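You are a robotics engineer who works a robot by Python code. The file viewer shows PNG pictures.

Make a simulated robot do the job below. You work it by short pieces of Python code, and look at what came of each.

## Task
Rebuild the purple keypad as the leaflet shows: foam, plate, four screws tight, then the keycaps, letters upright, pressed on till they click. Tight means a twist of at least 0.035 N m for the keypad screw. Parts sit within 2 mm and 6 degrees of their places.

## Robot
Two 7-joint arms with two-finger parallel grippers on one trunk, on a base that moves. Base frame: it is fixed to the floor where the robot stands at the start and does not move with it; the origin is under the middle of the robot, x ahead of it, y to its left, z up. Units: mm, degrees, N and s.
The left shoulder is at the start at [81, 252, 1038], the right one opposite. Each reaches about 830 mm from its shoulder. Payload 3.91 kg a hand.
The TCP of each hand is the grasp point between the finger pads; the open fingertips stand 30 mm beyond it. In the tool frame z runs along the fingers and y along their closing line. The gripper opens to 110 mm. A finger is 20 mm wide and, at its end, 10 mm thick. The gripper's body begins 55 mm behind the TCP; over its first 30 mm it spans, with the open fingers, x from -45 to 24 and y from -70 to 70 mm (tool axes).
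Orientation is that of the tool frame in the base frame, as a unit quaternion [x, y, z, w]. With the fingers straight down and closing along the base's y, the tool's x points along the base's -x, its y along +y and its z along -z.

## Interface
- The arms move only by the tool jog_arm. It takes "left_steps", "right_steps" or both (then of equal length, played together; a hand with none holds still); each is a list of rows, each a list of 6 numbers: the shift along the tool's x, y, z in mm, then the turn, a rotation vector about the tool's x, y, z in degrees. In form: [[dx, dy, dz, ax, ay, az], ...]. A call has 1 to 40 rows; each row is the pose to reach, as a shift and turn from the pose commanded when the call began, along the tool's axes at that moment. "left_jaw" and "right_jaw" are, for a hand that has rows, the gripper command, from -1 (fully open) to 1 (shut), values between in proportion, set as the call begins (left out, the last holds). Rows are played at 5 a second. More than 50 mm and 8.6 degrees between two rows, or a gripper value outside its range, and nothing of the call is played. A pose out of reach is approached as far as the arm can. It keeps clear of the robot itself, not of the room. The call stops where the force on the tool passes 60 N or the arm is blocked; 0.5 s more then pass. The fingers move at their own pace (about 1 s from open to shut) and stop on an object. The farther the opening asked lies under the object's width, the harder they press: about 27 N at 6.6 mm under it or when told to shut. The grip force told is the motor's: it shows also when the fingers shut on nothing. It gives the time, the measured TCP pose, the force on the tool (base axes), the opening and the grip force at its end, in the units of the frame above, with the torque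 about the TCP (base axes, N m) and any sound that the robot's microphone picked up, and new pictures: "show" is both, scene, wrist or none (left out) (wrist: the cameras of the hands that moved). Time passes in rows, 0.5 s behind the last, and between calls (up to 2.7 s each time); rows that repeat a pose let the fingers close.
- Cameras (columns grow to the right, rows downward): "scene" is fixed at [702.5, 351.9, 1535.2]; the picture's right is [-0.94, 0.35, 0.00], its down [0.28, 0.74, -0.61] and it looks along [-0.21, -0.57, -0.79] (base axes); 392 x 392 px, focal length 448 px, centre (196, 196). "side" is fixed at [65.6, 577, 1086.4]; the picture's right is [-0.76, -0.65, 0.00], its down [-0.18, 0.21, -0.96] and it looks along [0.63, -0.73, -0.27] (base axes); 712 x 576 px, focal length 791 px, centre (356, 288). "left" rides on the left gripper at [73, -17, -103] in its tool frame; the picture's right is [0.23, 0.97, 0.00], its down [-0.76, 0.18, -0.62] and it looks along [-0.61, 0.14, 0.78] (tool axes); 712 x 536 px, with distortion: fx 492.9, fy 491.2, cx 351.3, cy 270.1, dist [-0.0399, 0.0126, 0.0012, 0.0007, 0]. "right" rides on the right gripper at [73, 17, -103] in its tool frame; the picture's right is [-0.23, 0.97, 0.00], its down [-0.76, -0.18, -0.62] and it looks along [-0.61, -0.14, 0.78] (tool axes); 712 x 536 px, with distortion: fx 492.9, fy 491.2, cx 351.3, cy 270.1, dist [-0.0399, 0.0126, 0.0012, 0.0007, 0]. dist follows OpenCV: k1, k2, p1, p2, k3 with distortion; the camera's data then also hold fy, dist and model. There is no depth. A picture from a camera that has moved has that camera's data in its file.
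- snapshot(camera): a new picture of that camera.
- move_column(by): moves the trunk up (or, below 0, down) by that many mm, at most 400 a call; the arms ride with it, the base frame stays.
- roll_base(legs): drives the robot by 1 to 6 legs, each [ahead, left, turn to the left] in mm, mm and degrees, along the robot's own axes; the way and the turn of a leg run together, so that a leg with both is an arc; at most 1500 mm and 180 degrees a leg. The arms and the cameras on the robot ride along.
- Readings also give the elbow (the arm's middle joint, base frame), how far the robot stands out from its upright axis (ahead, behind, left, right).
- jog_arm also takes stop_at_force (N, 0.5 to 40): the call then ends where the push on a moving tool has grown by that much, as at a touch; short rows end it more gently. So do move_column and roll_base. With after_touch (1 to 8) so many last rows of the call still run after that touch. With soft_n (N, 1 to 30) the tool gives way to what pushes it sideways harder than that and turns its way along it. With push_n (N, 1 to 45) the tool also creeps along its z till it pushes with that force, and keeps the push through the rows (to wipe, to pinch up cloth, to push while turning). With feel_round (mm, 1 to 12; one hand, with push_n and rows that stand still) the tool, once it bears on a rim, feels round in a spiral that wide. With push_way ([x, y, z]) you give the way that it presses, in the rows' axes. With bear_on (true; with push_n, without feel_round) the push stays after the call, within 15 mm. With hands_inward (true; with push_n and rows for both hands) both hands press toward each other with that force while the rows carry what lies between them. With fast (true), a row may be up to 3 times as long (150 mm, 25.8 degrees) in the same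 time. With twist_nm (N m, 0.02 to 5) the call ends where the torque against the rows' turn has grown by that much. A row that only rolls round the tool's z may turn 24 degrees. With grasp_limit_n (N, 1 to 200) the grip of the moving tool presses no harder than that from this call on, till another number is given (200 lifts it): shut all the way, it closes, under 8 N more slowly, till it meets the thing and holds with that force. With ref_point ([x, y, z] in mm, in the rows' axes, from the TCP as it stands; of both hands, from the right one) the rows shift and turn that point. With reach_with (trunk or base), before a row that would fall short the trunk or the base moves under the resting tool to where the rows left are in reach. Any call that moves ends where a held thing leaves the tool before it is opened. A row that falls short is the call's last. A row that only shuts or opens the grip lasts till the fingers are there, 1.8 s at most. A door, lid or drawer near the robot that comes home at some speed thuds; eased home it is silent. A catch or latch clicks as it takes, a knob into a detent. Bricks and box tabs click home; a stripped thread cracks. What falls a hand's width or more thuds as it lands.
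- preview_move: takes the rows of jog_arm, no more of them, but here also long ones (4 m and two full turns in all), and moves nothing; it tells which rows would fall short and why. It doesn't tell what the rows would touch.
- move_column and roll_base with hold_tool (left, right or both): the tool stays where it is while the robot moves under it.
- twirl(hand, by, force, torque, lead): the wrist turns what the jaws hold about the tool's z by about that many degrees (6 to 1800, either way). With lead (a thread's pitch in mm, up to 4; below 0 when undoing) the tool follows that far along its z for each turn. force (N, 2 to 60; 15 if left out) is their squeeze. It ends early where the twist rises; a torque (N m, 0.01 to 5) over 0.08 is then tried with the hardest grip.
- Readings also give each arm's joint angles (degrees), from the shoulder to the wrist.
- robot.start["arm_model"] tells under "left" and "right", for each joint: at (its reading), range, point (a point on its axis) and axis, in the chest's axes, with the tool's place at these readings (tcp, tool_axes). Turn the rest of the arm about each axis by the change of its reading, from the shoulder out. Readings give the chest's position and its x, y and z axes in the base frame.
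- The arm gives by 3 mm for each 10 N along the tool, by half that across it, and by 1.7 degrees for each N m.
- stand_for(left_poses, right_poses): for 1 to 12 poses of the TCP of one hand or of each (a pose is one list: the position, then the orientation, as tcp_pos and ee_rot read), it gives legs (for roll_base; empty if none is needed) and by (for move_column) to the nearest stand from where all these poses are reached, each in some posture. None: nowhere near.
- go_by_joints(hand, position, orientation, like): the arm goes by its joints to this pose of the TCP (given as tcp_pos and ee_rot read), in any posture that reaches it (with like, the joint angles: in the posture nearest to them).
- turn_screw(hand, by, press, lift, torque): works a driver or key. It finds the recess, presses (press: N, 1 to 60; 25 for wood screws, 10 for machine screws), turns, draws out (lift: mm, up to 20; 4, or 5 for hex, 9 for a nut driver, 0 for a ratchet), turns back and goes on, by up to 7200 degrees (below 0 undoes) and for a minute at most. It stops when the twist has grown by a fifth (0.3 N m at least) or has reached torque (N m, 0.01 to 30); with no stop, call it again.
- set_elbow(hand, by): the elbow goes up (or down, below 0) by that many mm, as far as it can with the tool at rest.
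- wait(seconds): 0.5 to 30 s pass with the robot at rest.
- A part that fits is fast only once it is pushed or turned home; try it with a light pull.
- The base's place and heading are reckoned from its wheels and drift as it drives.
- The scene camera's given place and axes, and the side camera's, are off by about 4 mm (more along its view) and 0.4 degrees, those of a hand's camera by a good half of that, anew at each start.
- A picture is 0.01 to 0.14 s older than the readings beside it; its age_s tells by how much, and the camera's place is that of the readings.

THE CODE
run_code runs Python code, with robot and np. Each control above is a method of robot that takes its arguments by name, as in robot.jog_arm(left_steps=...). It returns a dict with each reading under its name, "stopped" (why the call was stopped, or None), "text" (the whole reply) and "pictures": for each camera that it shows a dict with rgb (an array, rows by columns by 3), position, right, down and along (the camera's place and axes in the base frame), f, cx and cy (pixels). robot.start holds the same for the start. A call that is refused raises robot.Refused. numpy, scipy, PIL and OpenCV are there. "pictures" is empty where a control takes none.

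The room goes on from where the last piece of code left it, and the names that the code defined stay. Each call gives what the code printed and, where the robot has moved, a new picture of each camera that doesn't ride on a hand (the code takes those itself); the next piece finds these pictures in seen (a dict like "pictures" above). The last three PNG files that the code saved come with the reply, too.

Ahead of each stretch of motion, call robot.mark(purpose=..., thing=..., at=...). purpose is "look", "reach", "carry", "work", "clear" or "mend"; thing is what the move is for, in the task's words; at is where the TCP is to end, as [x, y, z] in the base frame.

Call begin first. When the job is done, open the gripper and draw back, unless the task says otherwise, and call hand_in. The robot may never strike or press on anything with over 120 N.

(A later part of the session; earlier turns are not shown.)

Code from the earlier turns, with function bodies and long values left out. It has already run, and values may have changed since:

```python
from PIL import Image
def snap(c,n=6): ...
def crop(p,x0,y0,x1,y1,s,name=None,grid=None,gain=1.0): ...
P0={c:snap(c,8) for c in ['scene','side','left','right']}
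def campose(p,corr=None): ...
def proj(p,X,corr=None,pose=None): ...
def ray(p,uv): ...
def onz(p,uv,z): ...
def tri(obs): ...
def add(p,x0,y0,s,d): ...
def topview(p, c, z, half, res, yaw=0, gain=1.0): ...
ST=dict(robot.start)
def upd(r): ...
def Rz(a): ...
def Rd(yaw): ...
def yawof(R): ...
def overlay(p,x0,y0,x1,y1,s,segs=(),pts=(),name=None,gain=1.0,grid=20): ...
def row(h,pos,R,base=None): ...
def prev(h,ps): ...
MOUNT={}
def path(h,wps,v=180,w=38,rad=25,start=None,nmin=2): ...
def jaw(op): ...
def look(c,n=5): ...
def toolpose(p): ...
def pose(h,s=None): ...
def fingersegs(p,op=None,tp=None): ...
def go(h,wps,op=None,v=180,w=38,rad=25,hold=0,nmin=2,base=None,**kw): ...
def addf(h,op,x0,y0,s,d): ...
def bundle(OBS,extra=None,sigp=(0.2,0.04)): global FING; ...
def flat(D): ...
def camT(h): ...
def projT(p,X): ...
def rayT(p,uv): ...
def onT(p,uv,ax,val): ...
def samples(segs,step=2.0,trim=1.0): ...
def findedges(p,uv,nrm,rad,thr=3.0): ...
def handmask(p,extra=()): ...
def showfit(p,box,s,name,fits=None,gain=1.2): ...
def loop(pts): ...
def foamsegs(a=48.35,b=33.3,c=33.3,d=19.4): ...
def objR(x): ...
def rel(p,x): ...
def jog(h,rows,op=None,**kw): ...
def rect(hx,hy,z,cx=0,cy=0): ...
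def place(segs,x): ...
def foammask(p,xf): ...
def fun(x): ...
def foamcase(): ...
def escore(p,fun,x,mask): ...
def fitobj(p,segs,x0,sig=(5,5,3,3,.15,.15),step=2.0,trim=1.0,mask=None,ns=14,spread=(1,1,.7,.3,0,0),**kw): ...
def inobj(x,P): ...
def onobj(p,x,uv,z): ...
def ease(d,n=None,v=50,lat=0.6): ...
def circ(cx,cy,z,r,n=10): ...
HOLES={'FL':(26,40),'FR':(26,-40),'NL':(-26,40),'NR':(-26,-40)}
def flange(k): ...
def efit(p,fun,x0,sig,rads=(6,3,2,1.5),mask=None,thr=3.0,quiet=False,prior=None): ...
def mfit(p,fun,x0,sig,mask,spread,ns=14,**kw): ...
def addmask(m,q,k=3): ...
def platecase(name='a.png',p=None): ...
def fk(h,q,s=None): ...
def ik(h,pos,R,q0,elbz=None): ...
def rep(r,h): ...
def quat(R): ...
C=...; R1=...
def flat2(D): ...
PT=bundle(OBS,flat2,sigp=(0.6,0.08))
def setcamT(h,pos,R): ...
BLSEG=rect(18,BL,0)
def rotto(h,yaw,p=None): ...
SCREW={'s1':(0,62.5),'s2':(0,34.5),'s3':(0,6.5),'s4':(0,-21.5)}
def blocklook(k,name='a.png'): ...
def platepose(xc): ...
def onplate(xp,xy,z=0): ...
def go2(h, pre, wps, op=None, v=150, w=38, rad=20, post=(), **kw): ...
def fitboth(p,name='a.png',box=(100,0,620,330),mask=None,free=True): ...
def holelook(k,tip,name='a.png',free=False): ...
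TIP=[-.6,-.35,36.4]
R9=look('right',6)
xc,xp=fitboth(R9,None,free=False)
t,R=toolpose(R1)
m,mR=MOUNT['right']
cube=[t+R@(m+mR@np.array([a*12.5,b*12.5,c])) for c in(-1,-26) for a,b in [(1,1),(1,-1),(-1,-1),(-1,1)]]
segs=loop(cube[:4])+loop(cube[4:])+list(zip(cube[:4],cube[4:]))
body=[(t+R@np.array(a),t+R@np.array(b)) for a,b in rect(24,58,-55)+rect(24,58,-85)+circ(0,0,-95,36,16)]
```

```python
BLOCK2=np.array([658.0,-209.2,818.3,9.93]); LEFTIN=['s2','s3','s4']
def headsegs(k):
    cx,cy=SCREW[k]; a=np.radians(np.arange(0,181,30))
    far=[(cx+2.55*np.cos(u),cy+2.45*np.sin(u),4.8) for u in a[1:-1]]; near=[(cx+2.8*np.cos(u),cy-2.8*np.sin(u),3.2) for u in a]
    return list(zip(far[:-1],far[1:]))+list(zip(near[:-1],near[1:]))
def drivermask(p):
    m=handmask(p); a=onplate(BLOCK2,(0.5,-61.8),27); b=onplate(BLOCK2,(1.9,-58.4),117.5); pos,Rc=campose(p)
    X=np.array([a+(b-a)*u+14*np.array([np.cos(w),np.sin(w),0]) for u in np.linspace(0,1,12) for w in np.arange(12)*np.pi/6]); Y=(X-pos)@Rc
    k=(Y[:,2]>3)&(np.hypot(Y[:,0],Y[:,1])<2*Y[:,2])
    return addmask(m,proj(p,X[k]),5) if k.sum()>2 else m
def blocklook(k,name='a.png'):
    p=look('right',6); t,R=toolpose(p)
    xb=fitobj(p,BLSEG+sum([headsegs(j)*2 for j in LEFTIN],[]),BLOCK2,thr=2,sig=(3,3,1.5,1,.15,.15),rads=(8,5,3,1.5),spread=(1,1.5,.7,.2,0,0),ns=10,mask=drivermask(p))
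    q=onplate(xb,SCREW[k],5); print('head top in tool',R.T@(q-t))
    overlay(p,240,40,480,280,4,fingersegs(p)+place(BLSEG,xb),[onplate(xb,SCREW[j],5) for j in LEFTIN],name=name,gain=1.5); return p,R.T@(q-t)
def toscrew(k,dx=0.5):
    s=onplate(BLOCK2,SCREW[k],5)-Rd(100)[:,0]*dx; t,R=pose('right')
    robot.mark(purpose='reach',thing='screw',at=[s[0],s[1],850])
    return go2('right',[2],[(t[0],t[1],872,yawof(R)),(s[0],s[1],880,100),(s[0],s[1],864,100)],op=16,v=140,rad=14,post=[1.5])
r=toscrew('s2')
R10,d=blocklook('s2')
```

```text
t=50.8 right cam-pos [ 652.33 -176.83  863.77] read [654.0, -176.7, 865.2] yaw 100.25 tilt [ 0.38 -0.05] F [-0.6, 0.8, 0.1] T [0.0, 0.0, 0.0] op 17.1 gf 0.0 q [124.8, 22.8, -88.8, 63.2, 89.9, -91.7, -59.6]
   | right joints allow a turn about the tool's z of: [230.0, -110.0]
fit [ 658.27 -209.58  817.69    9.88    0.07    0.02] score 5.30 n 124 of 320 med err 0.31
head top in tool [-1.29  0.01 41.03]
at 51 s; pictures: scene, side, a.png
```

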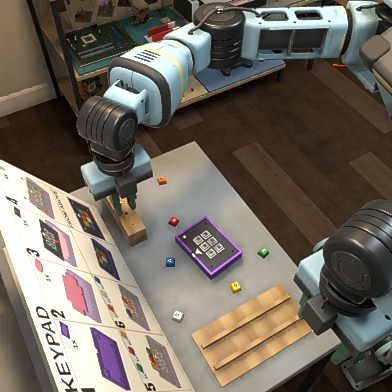

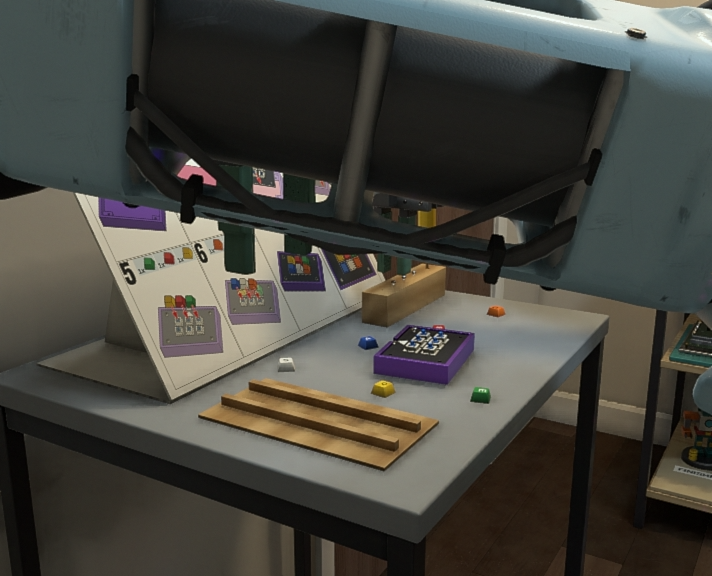

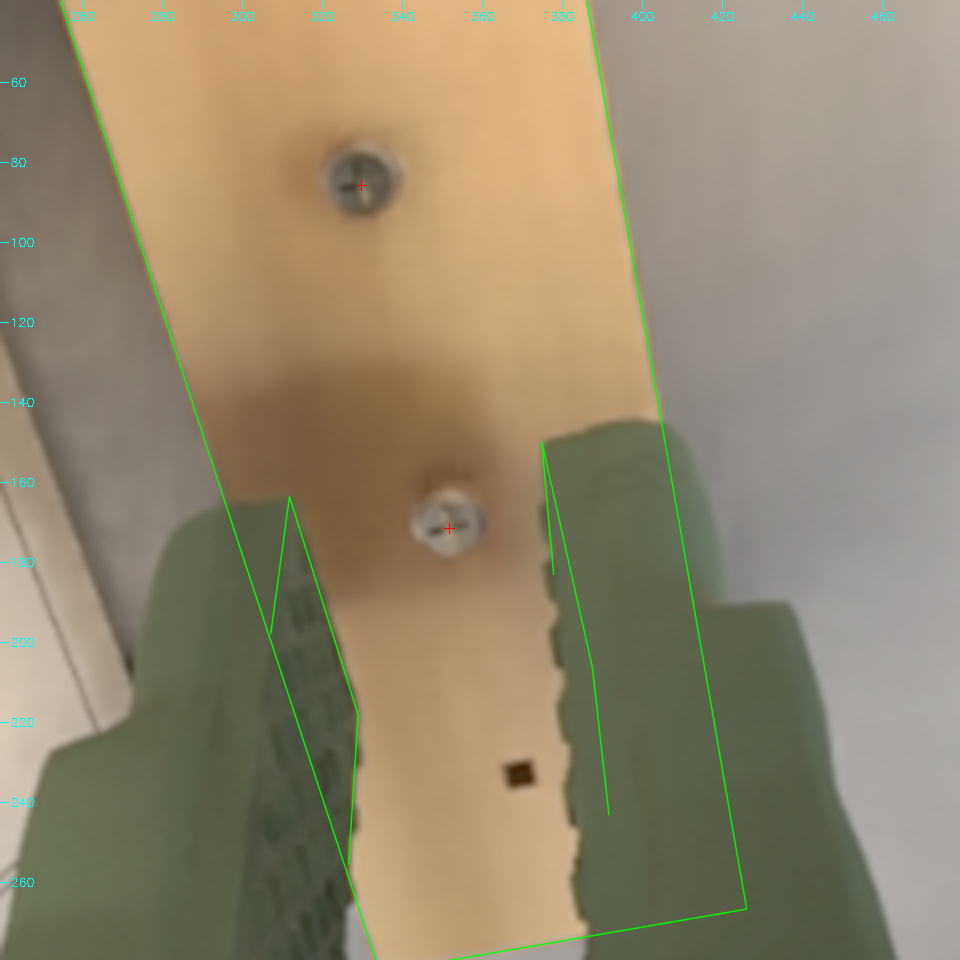

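```python
def grabscrew(k,d,dx=0.3):
    r=jog('right',ease([(d[0]-dx)*.8,d[1]*.8,d[2]-26.4,0,0,0],v=25),stop_at_force=5)
    if r['stopped']: return None
    p,d=blocklook(k)
    for i in range(2):
        if abs(d[1])<0.55 and abs(d[2]-26.4)<0.75: break
        e=np.array([0,d[1]*.7 if abs(d[1])>.3 else 0,(d[2]-26.4)*.8,0,0,0]); jog('right',[e/2,e]); p,d=blocklook(k)
    if abs(d[1])<0.7 and abs(d[2]-26.4)<0.85:
        jog('right',[[0]*6],op=0,grasp_limit_n=20); LEFTIN.remove(k); return d
HD=grabscrew('s2',d); print(HD)
p=look('right'); crop(p,310,130,390,230,9,'b.png',gain=1.8)
```

```text
t=52.1 right cam-pos [ 652.12 -174.88  849.16] read [652.4, -174.7, 850.5] yaw 100.12 tilt [0.23 0.04] F [-0.3, -0.4, 0.2] T [0.01, 0.01, -0.02] op 17.1 gf 0.1 q [123.4, 22.6, -88.9, 63.3, 89.1, -90.5, -59.4]
   | right joints allow a turn about the tool's z of: [230.0, -110.0]
fit [ 658.18 -209.42  817.81    9.74    0.05   -0.01] score 4.77 n 123 of 320 med err 0.60
head top in tool [ 0.57 -0.01 26.32]
t=53.4 right cam-pos [ 652.02 -174.89  848.96] read [652.4, -174.7, 850.3] yaw 100.11 tilt [0.23 0.03] F [0.3, -0.1, -0.3] T [-0.03, -0.01, 0.03] op 4.9 gf 16.8 q [123.3, 22.7, -88.9, 63.3, 89.0, -90.5, -59.4]
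   | right_mean force: [0.2, 0.26, -0.14]
   | right joints allow a turn about the tool's z of: [230.0, -110.0]
[ 0.57 -0.01 26.32]
at 53 s; pictures: scene, side, a.png, b.png
```

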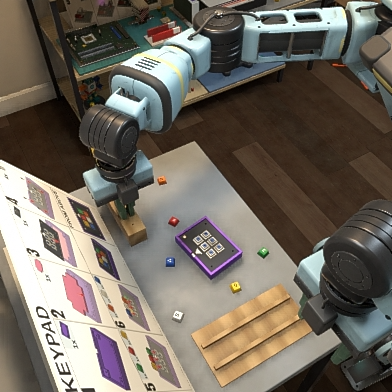

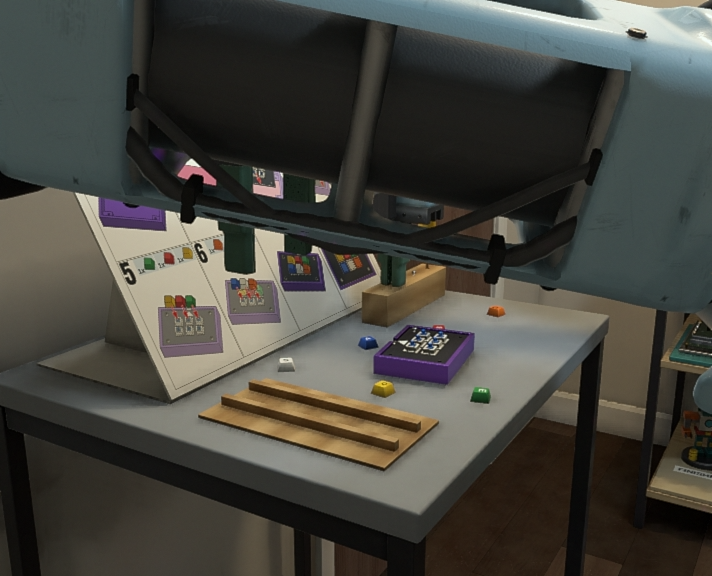

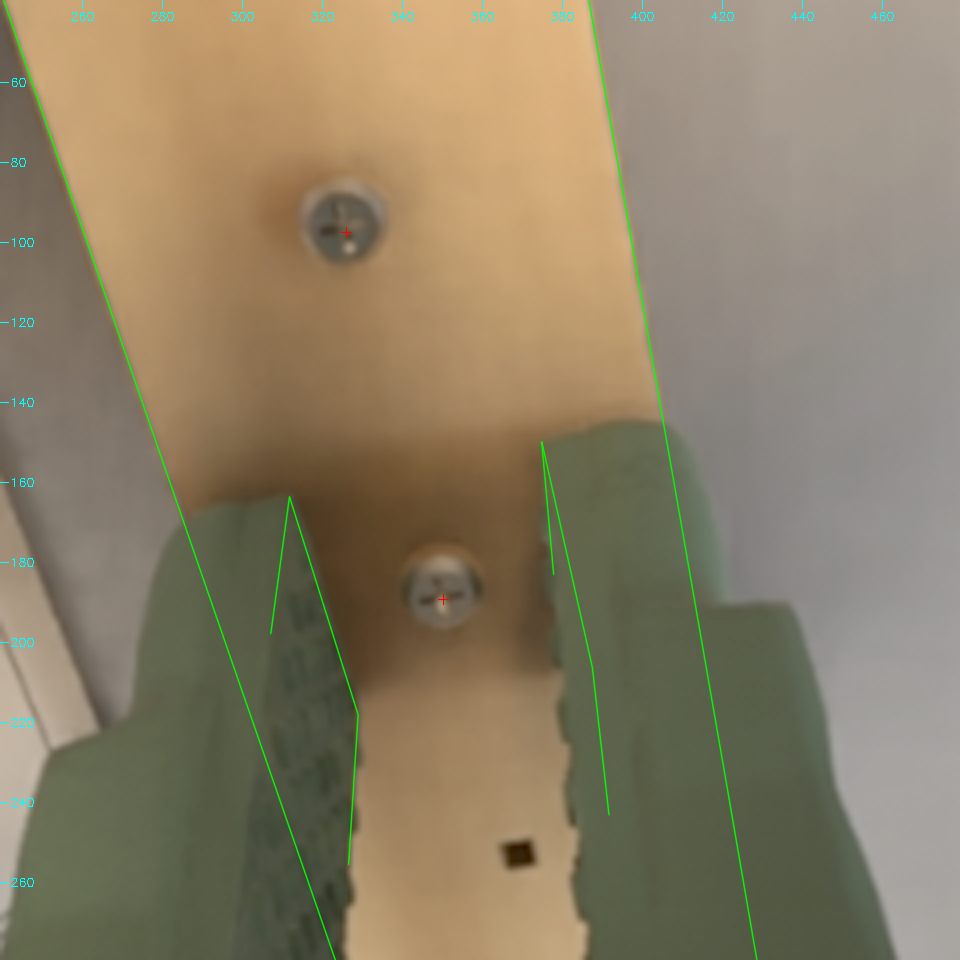

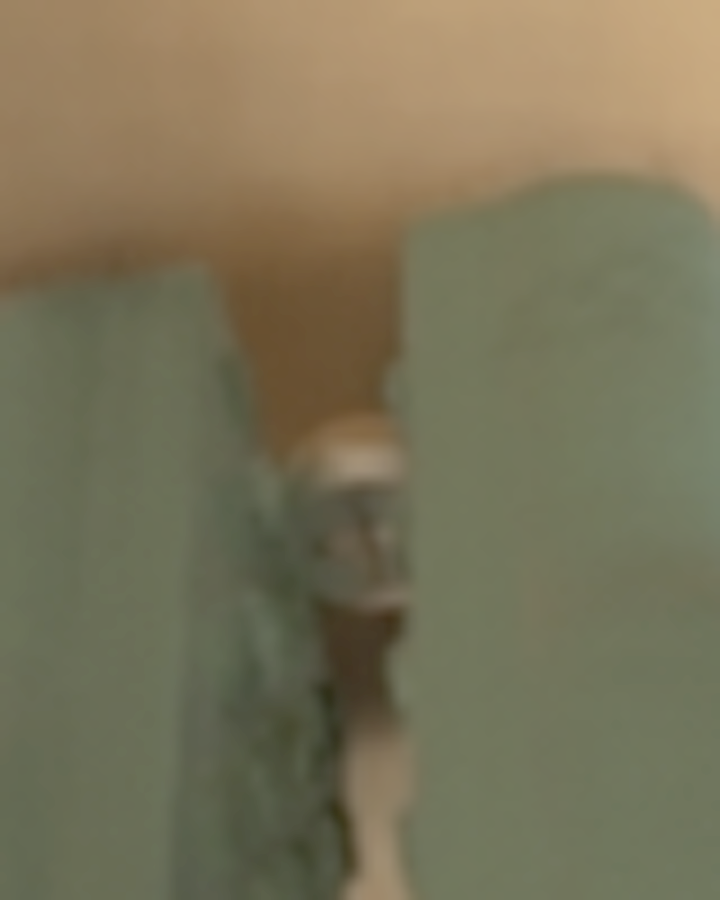

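```python
CASE=np.array([523.0,-67.8,799.8,18.9])
def tohole(k,hd):
    H=onplate(platepose(CASE),HOLES[k])-Rd(109)[:,0]*hd[0]; t,R=pose('right')
    robot.mark(purpose='carry',thing='screw',at=[H[0],H[1],831])
    return go2('right',[2,6],[(t[0],t[1],874,yawof(R)),(H[0],H[1],866,109),(H[0],H[1],844,109)],v=120,rad=12,post=[1.5])
r=tohole('NR',HD)
TIP=[HD[0]+.4,-.25,HD[2]+10.1]
R11,d=holelook('NR',TIP)
```

```text
t=56.3 right cam-pos [ 510.6  -112.15  843.18] read [512.9, -114.4, 843.8] yaw 108.89 tilt [-0.14 -0.18] F [0.0, 0.1, -0.7] T [-0.02, 0.02, 0.01] op 4.9 gf 16.7 q [123.1, 30.2, -89.7, 101.1, 89.4, -90.3, -37.7]
   | right joints allow a turn about the tool's z of: [210.0, -130.0]
fit [523.08 -66.98 799.6   18.73   0.04  -0.08] score 6.37 n 197 of 468 med err 0.21
plate in case [-0.22  0.24 -1.6 ] 0.22 case in tool [-38.79 -26.57  43.41 -90.15]
hole in tool [ 0.99 -0.4  45.25] hole - tip [ 0.02 -0.15  8.83]
at 56 s; pictures: scene, side, a.png
```

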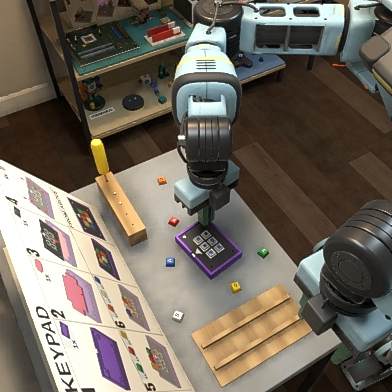

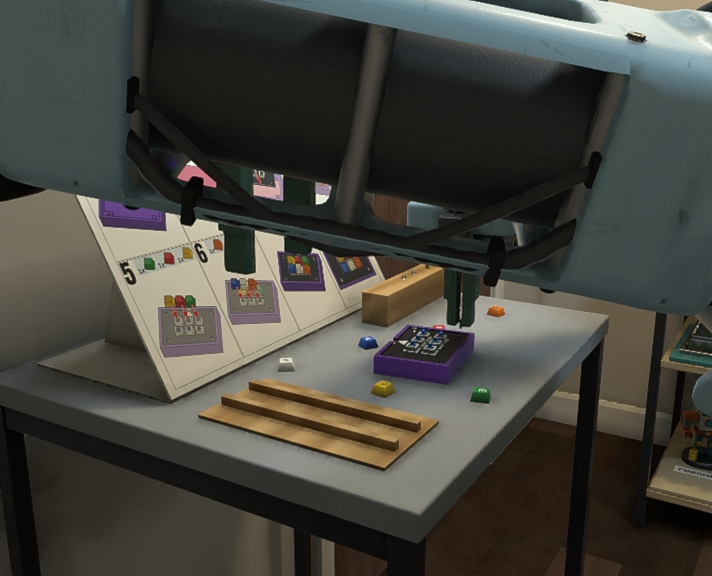

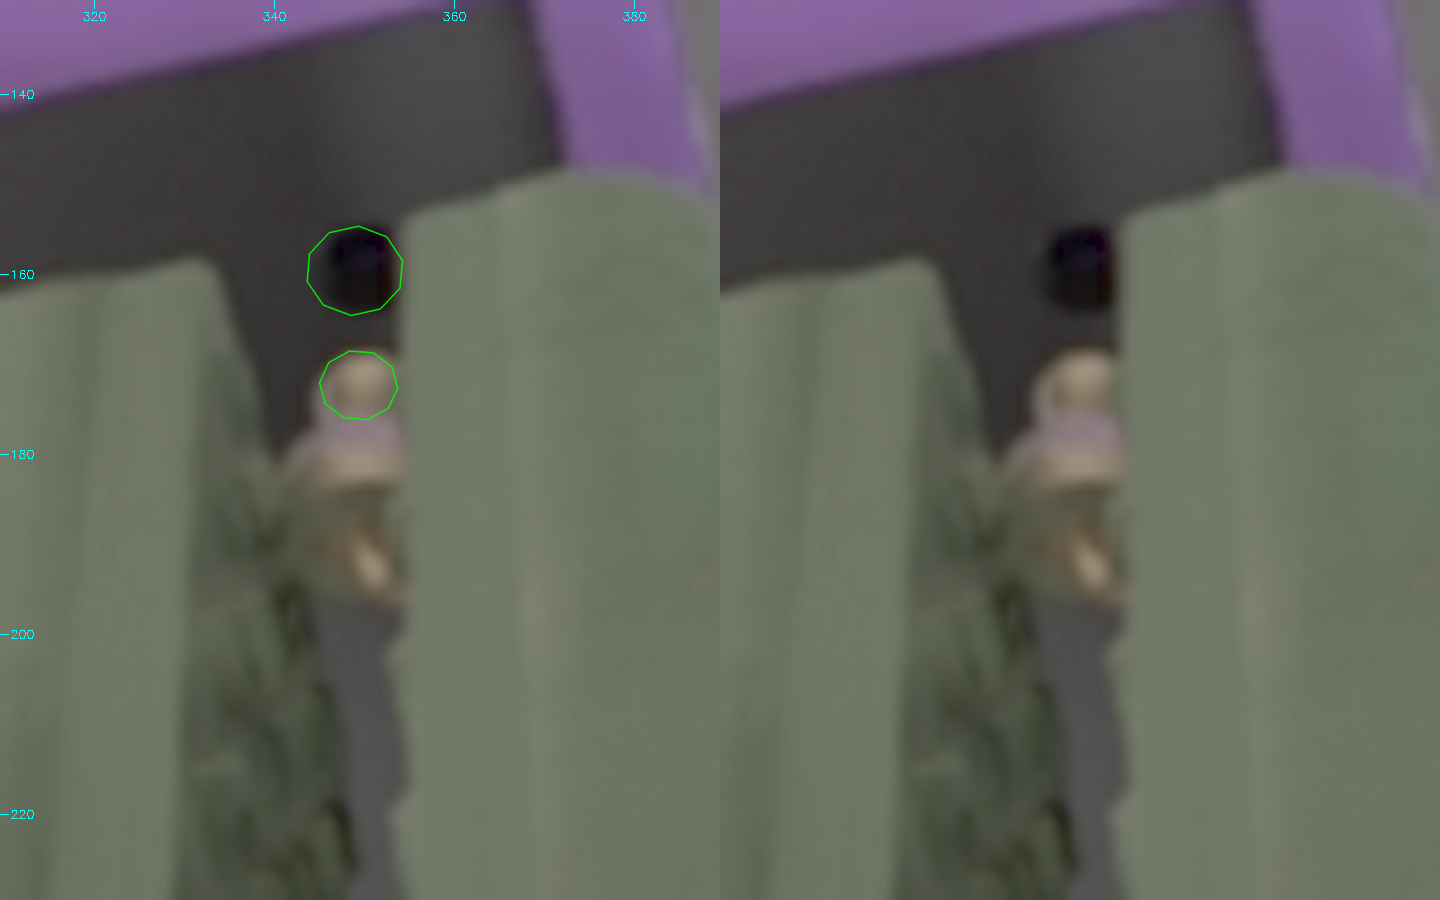

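```python
def insertscrew(k,d,tip,bias=(0,0)):
    b=np.r_[bias,0]; d=d+b
    jog('right',ease([d[0]*.85,d[1]*.85,d[2]-1.5,0,0,0],n=4))
    p,d=holelook(k,tip,'b.png'); d=d+b
    if np.hypot(*d[:2])>1.3:
        e=np.array([d[0]*.7,d[1]*.7,0,0,0,0]); jog('right',[e/2,e]); p,d=holelook(k,tip,'b.png'); d=d+b
    l=d[:2]*.65; zs=np.arange(.2,d[2]+3.7,.55)
    r=jog('right',[[*(l/2),0,0,0,0]]+[[*l,z,0,0,0] for z in zs],stop_at_force=2)
    p,d=holelook(k,tip); return d
d=insertscrew('NR',d,TIP,(0,.2))
```

```text
t=57.4 right cam-pos [ 510.93 -112.57  836.73] read [512.7, -112.9, 836.3] yaw 108.86 tilt [-0.08 -0.14] F [-0.1, 0.1, -0.6] T [0.01, -0.01, -0.01] op 4.9 gf 17.1 q [122.3, 30.1, -90.0, 101.1, 88.6, -89.7, -37.7]
   | right joints allow a turn about the tool's z of: [210.0, -130.0]
fit [523.27 -67.84 800.96  18.71   0.07  -0.09] score 6.19 n 194 of 468 med err 0.20
plate in case [-0.22  0.24 -1.6 ] 0.22 case in tool [-38.4  -26.21  35.65 -90.16]
hole in tool [ 1.38 -0.04 37.47] hole - tip [0.41 0.21 1.04]
t=59.6 right cam-pos [ 510.69 -112.6   831.22] read [512.4, -113.9, 831.2] yaw 108.84 tilt [-0.13 -0.15] F [0.4, -0.3, -0.7] T [-0.03, 0.04, -0.05] op 4.9 gf 16.8 q [121.9, 30.1, -90.2, 101.0, 88.2, -89.4, -37.7]
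   | right joints allow a turn about the tool's z of: [210.0, -130.0]
fit [523.07 -67.96 799.77  18.67   0.07  -0.08] score 6.11 n 186 of 468 med err 0.18
plate in case [-0.22  0.24 -1.6 ] 0.22 case in tool [-38.31 -26.22  31.3  -90.17]
hole in tool [ 1.47 -0.05 33.13] hole - tip [ 0.5   0.2  -3.29]
at 60 s; pictures: scene, side, b.png, a.png
```

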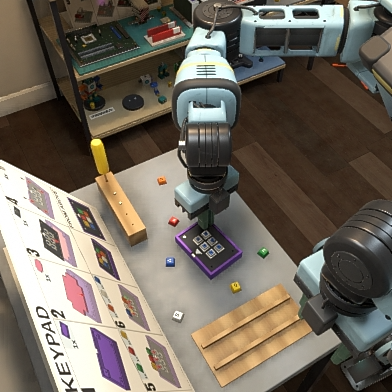

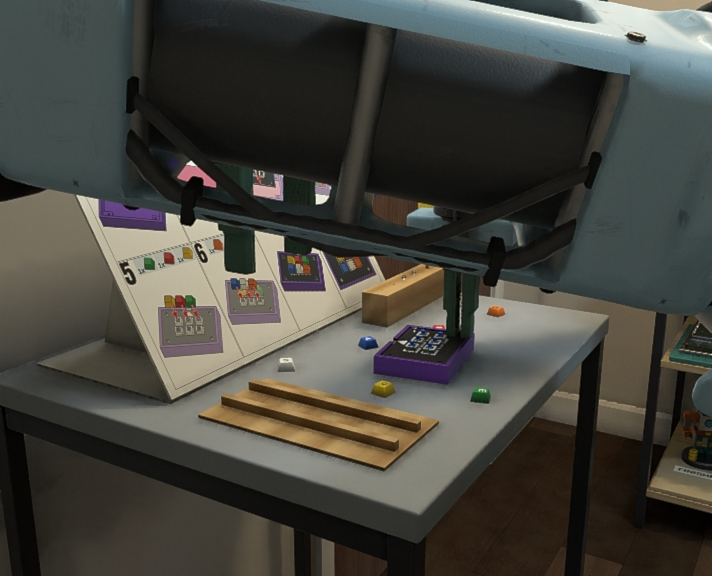

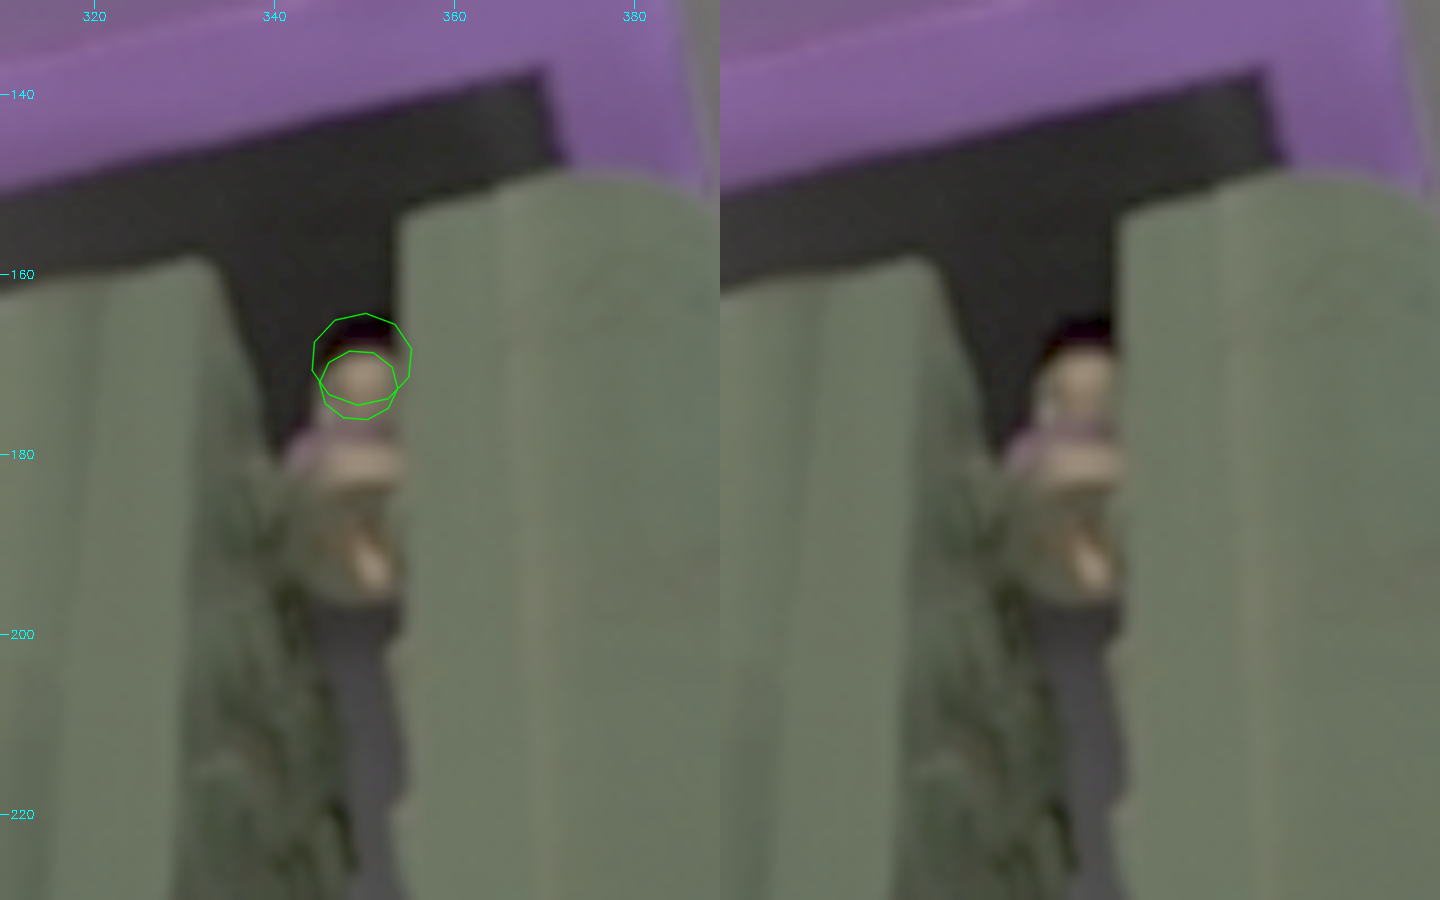

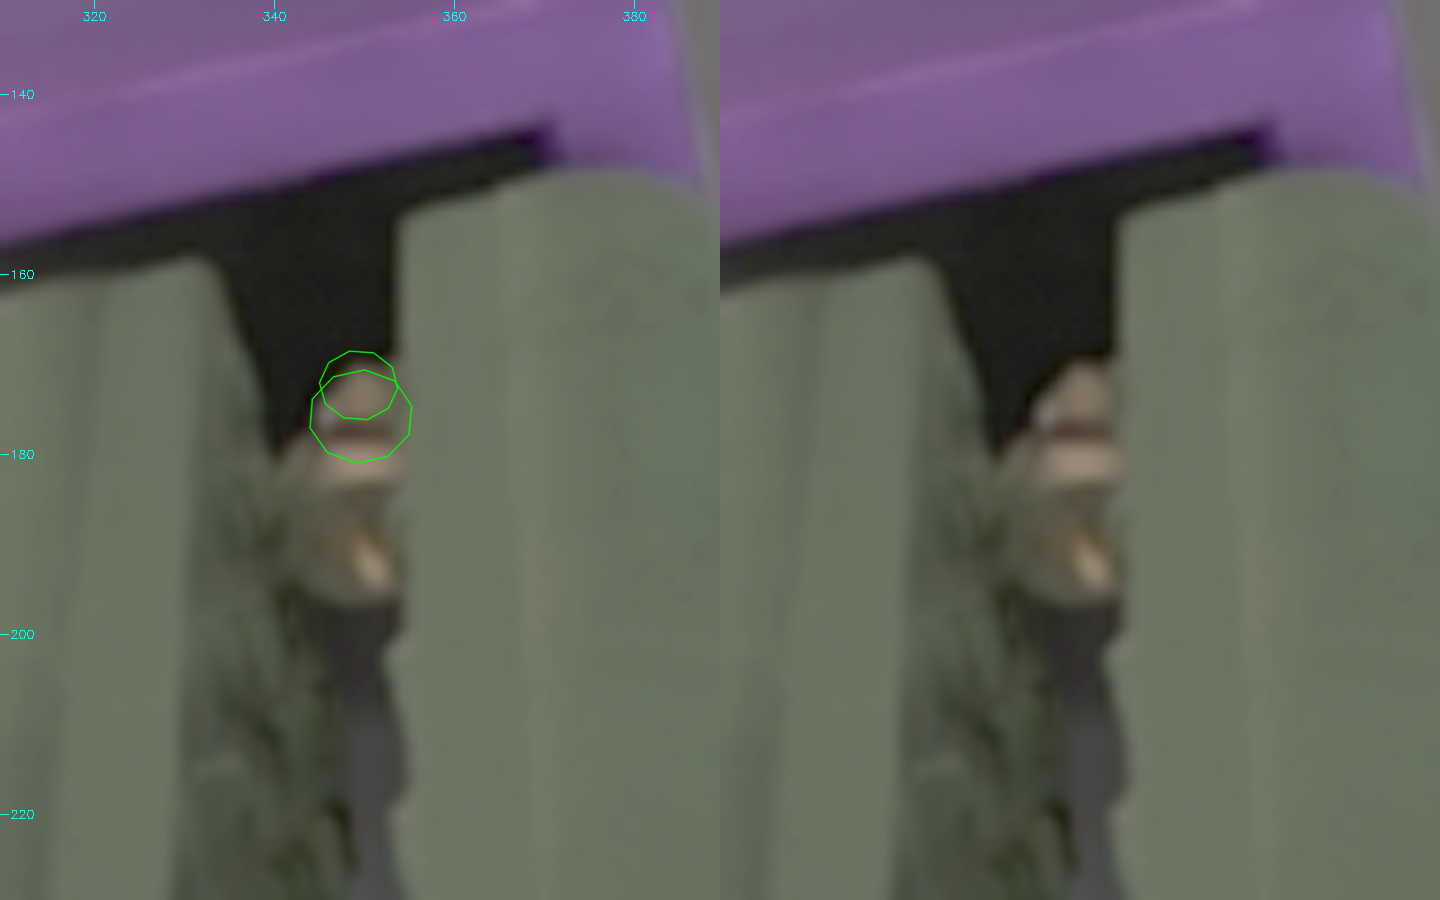

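```python
def letgo(k):
    t,R=pose('right'); robot.mark(purpose='clear',thing='screw',at=[t[0],t[1],866])
    jog('right',[[0]*6],op=14)
    p=look('right',6); xc,xp=fitboth(p,None,free=False)
    overlay(p,290,120,410,230,6,[],[onplate(xp,HOLES[k],z) for z in (0,2,4,6)],name='c.png',gain=1.8)
letgo('NR')
r=toscrew('s3')
R12,d=blocklook('s3')
crop(R12,0,0,712,400,1.6,'b.png')
```

```text
t=60.2 right cam-pos [ 510.59 -112.58  831.23] read [512.4, -113.9, 831.2] yaw 108.84 tilt [-0.13 -0.15] F [-0.3, 0.4, 1.1] T [0.01, -0.01, -0.01] op 13.6 gf 0.1 q [121.9, 30.1, -90.2, 101.1, 88.2, -89.4, -37.7]
   | right_mean force: [0.04, 0.06, -0.19]
   | right joints allow a turn about the tool's z of: [210.0, -130.0]
fit [523.7  -66.92 798.07  18.74   0.03  -0.04] score 6.02 n 174 of 468 med err 0.21
plate in case [-0.22  0.24 -1.6 ] 0.22 case in tool [-39.05 -27.25  33.01 -90.1 ]
t=62.9 right cam-pos [ 656.65 -203.7   863.48] read [658.7, -204.5, 865.3] yaw 100.08 tilt [-0.28 -0.08] F [0.2, 0.5, 0.0] T [0.04, -0.01, 0.0] op 16.8 gf 0.1 q [124.1, 24.7, -87.5, 61.5, 89.2, -92.8, -63.0]
   | right joints allow a turn about the tool's z of: [230.0, -100.0]
fit [ 657.33 -209.76  818.66    9.94    0.06   -0.02] score 5.11 n 112 of 280 med err 0.86
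head top in tool [-0.43  0.18 39.81]
at 63 s; pictures: scene, side, c.png, a.png, b.png
```

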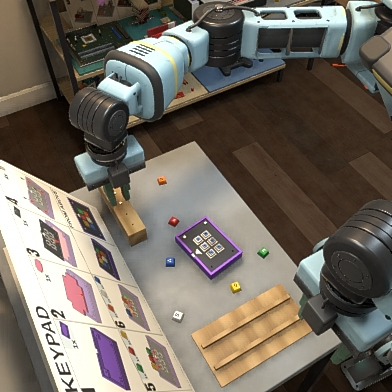

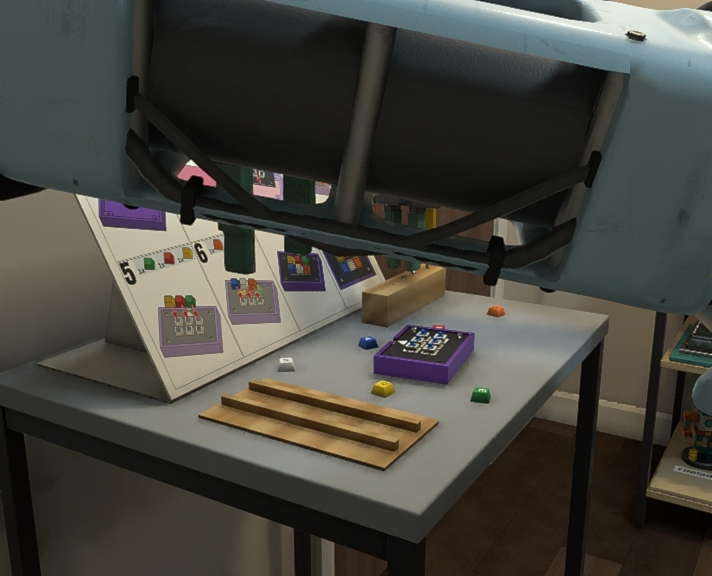

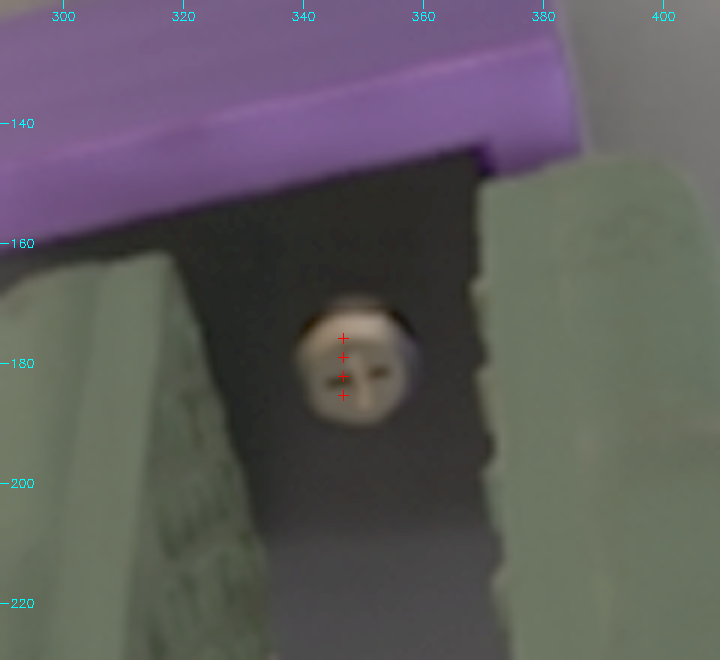

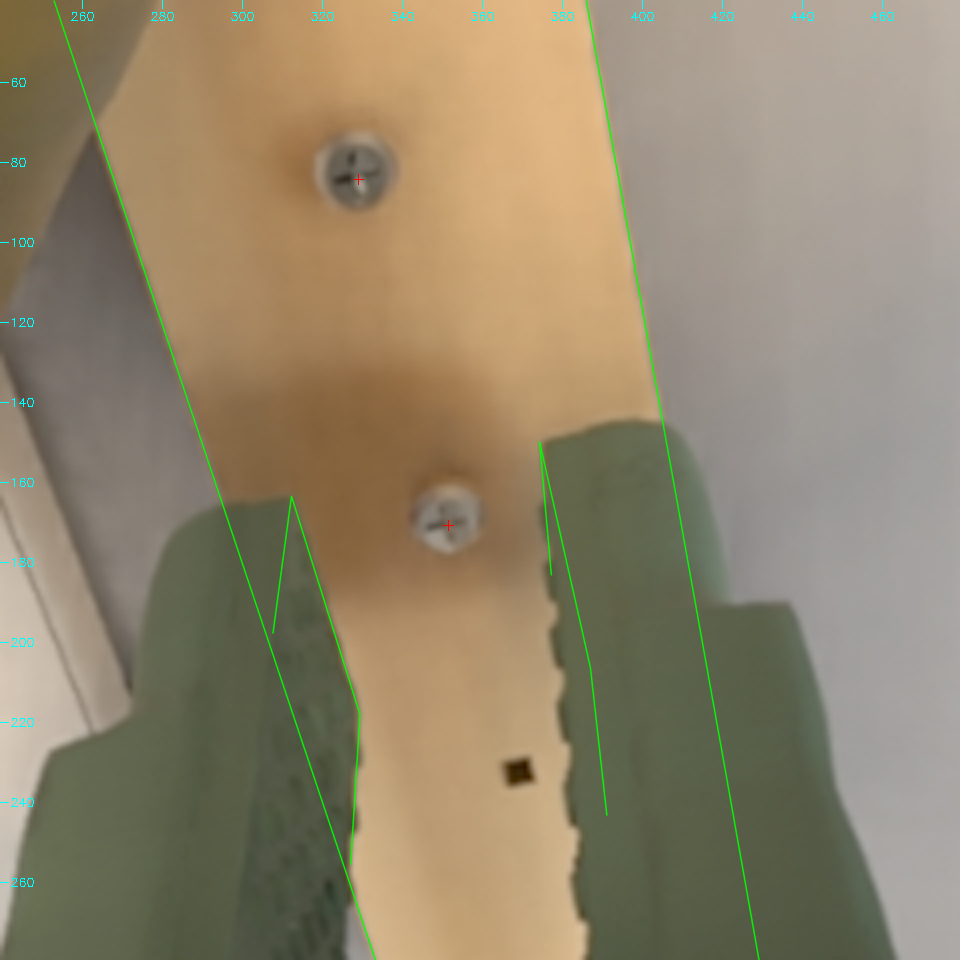

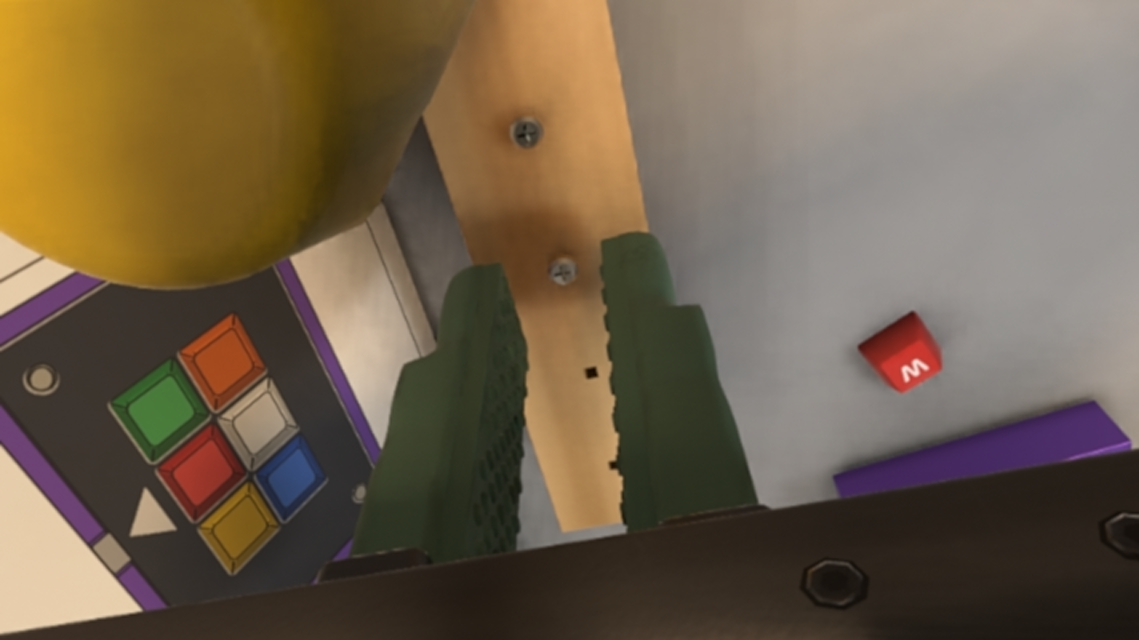

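```python
HD=grabscrew('s3',d); print(HD)
if HD is not None and 4.2<ST['right_opening']<5.6:
    Image.open('a.png').save('c.png')
    r=tohole('NL',HD)
    TIP=[HD[0]+.4,-.2,HD[2]+10.1]
    R13,d=holelook('NL',TIP)
    showfit(R13,(100,0,620,330),2.5,'b.png',gain=1.5)
```

```text
t=64.2 right cam-pos [ 657.6  -202.28  850.42] read [659.7, -202.7, 849.8] yaw 100.03 tilt [-0.29 -0.12] F [-0.4, 0.2, 0.3] T [0.01, -0.02, 0.0] op 16.8 gf 0.1 q [123.8, 24.6, -89.7, 61.6, 89.9, -90.6, -63.0]
   | right joints allow a turn about the tool's z of: [230.0, -100.0]
fit [ 658.34 -209.44  820.27   10.1     0.04   -0.01] score 4.67 n 93 of 280 med err 0.84
head top in tool [ 0.66  0.39 25.15]
t=64.9 right cam-pos [ 658.02 -202.41  851.54] read [659.2, -203.6, 852.2] yaw 100.04 tilt [-0.34 -0.03] F [0.5, -1.1, -0.1] T [0.01, 0.0, 0.02] op 16.8 gf 0.0 q [123.9, 24.7, -89.6, 61.6, 90.0, -90.7, -63.0]
   | right joints allow a turn about the tool's z of: [230.0, -110.0]
fit [ 658.78 -209.54  820.02   10.04    0.01    0.01] score 4.56 n 76 of 280 med err 0.20
head top in tool [ 0.66  0.34 26.52]
t=66.2 right cam-pos [ 658.15 -202.41  851.64] read [659.2, -203.7, 852.3] yaw 100.02 tilt [-0.33 -0.03] F [0.1, 0.6, -0.5] T [-0.01, -0.02, -0.01] op 4.7 gf 16.6 q [123.9, 24.7, -89.6, 61.6, 90.0, -90.7, -62.9]
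   | right_mean force: [0.03, -0.01, 0.19]
   | right joints allow a turn about the tool's z of: [230.0, -110.0]
[ 0.66  0.34 26.52]
t=70.0 right cam-pos [483.08 -36.19 840.5 ] read [483.4, -37.5, 841.0] yaw 108.94 tilt [0.39 0.19] F [-0.1, -0.7, -0.4] T [0.01, -0.01, -0.01] op 4.7 gf 17.1 q [121.7, 19.8, -89.6, 100.6, 87.8, -89.8, -28.0]
   | right joints allow a turn about the tool's z of: [200.0, -140.0]
fit [523.78 -67.53 799.79  18.56   0.05  -0.07] score 7.02 n 192 of 468 med err 0.21
plate in case [-0.22  0.24 -1.6 ] 0.22 case in tool [ 42.89 -28.02  40.87 -90.38]
hole in tool [ 2.58 -1.9  42.32] hole - tip [ 1.52 -1.7   5.7 ]
at 70 s; pictures: scene, side, c.png, a.png, b.png
```

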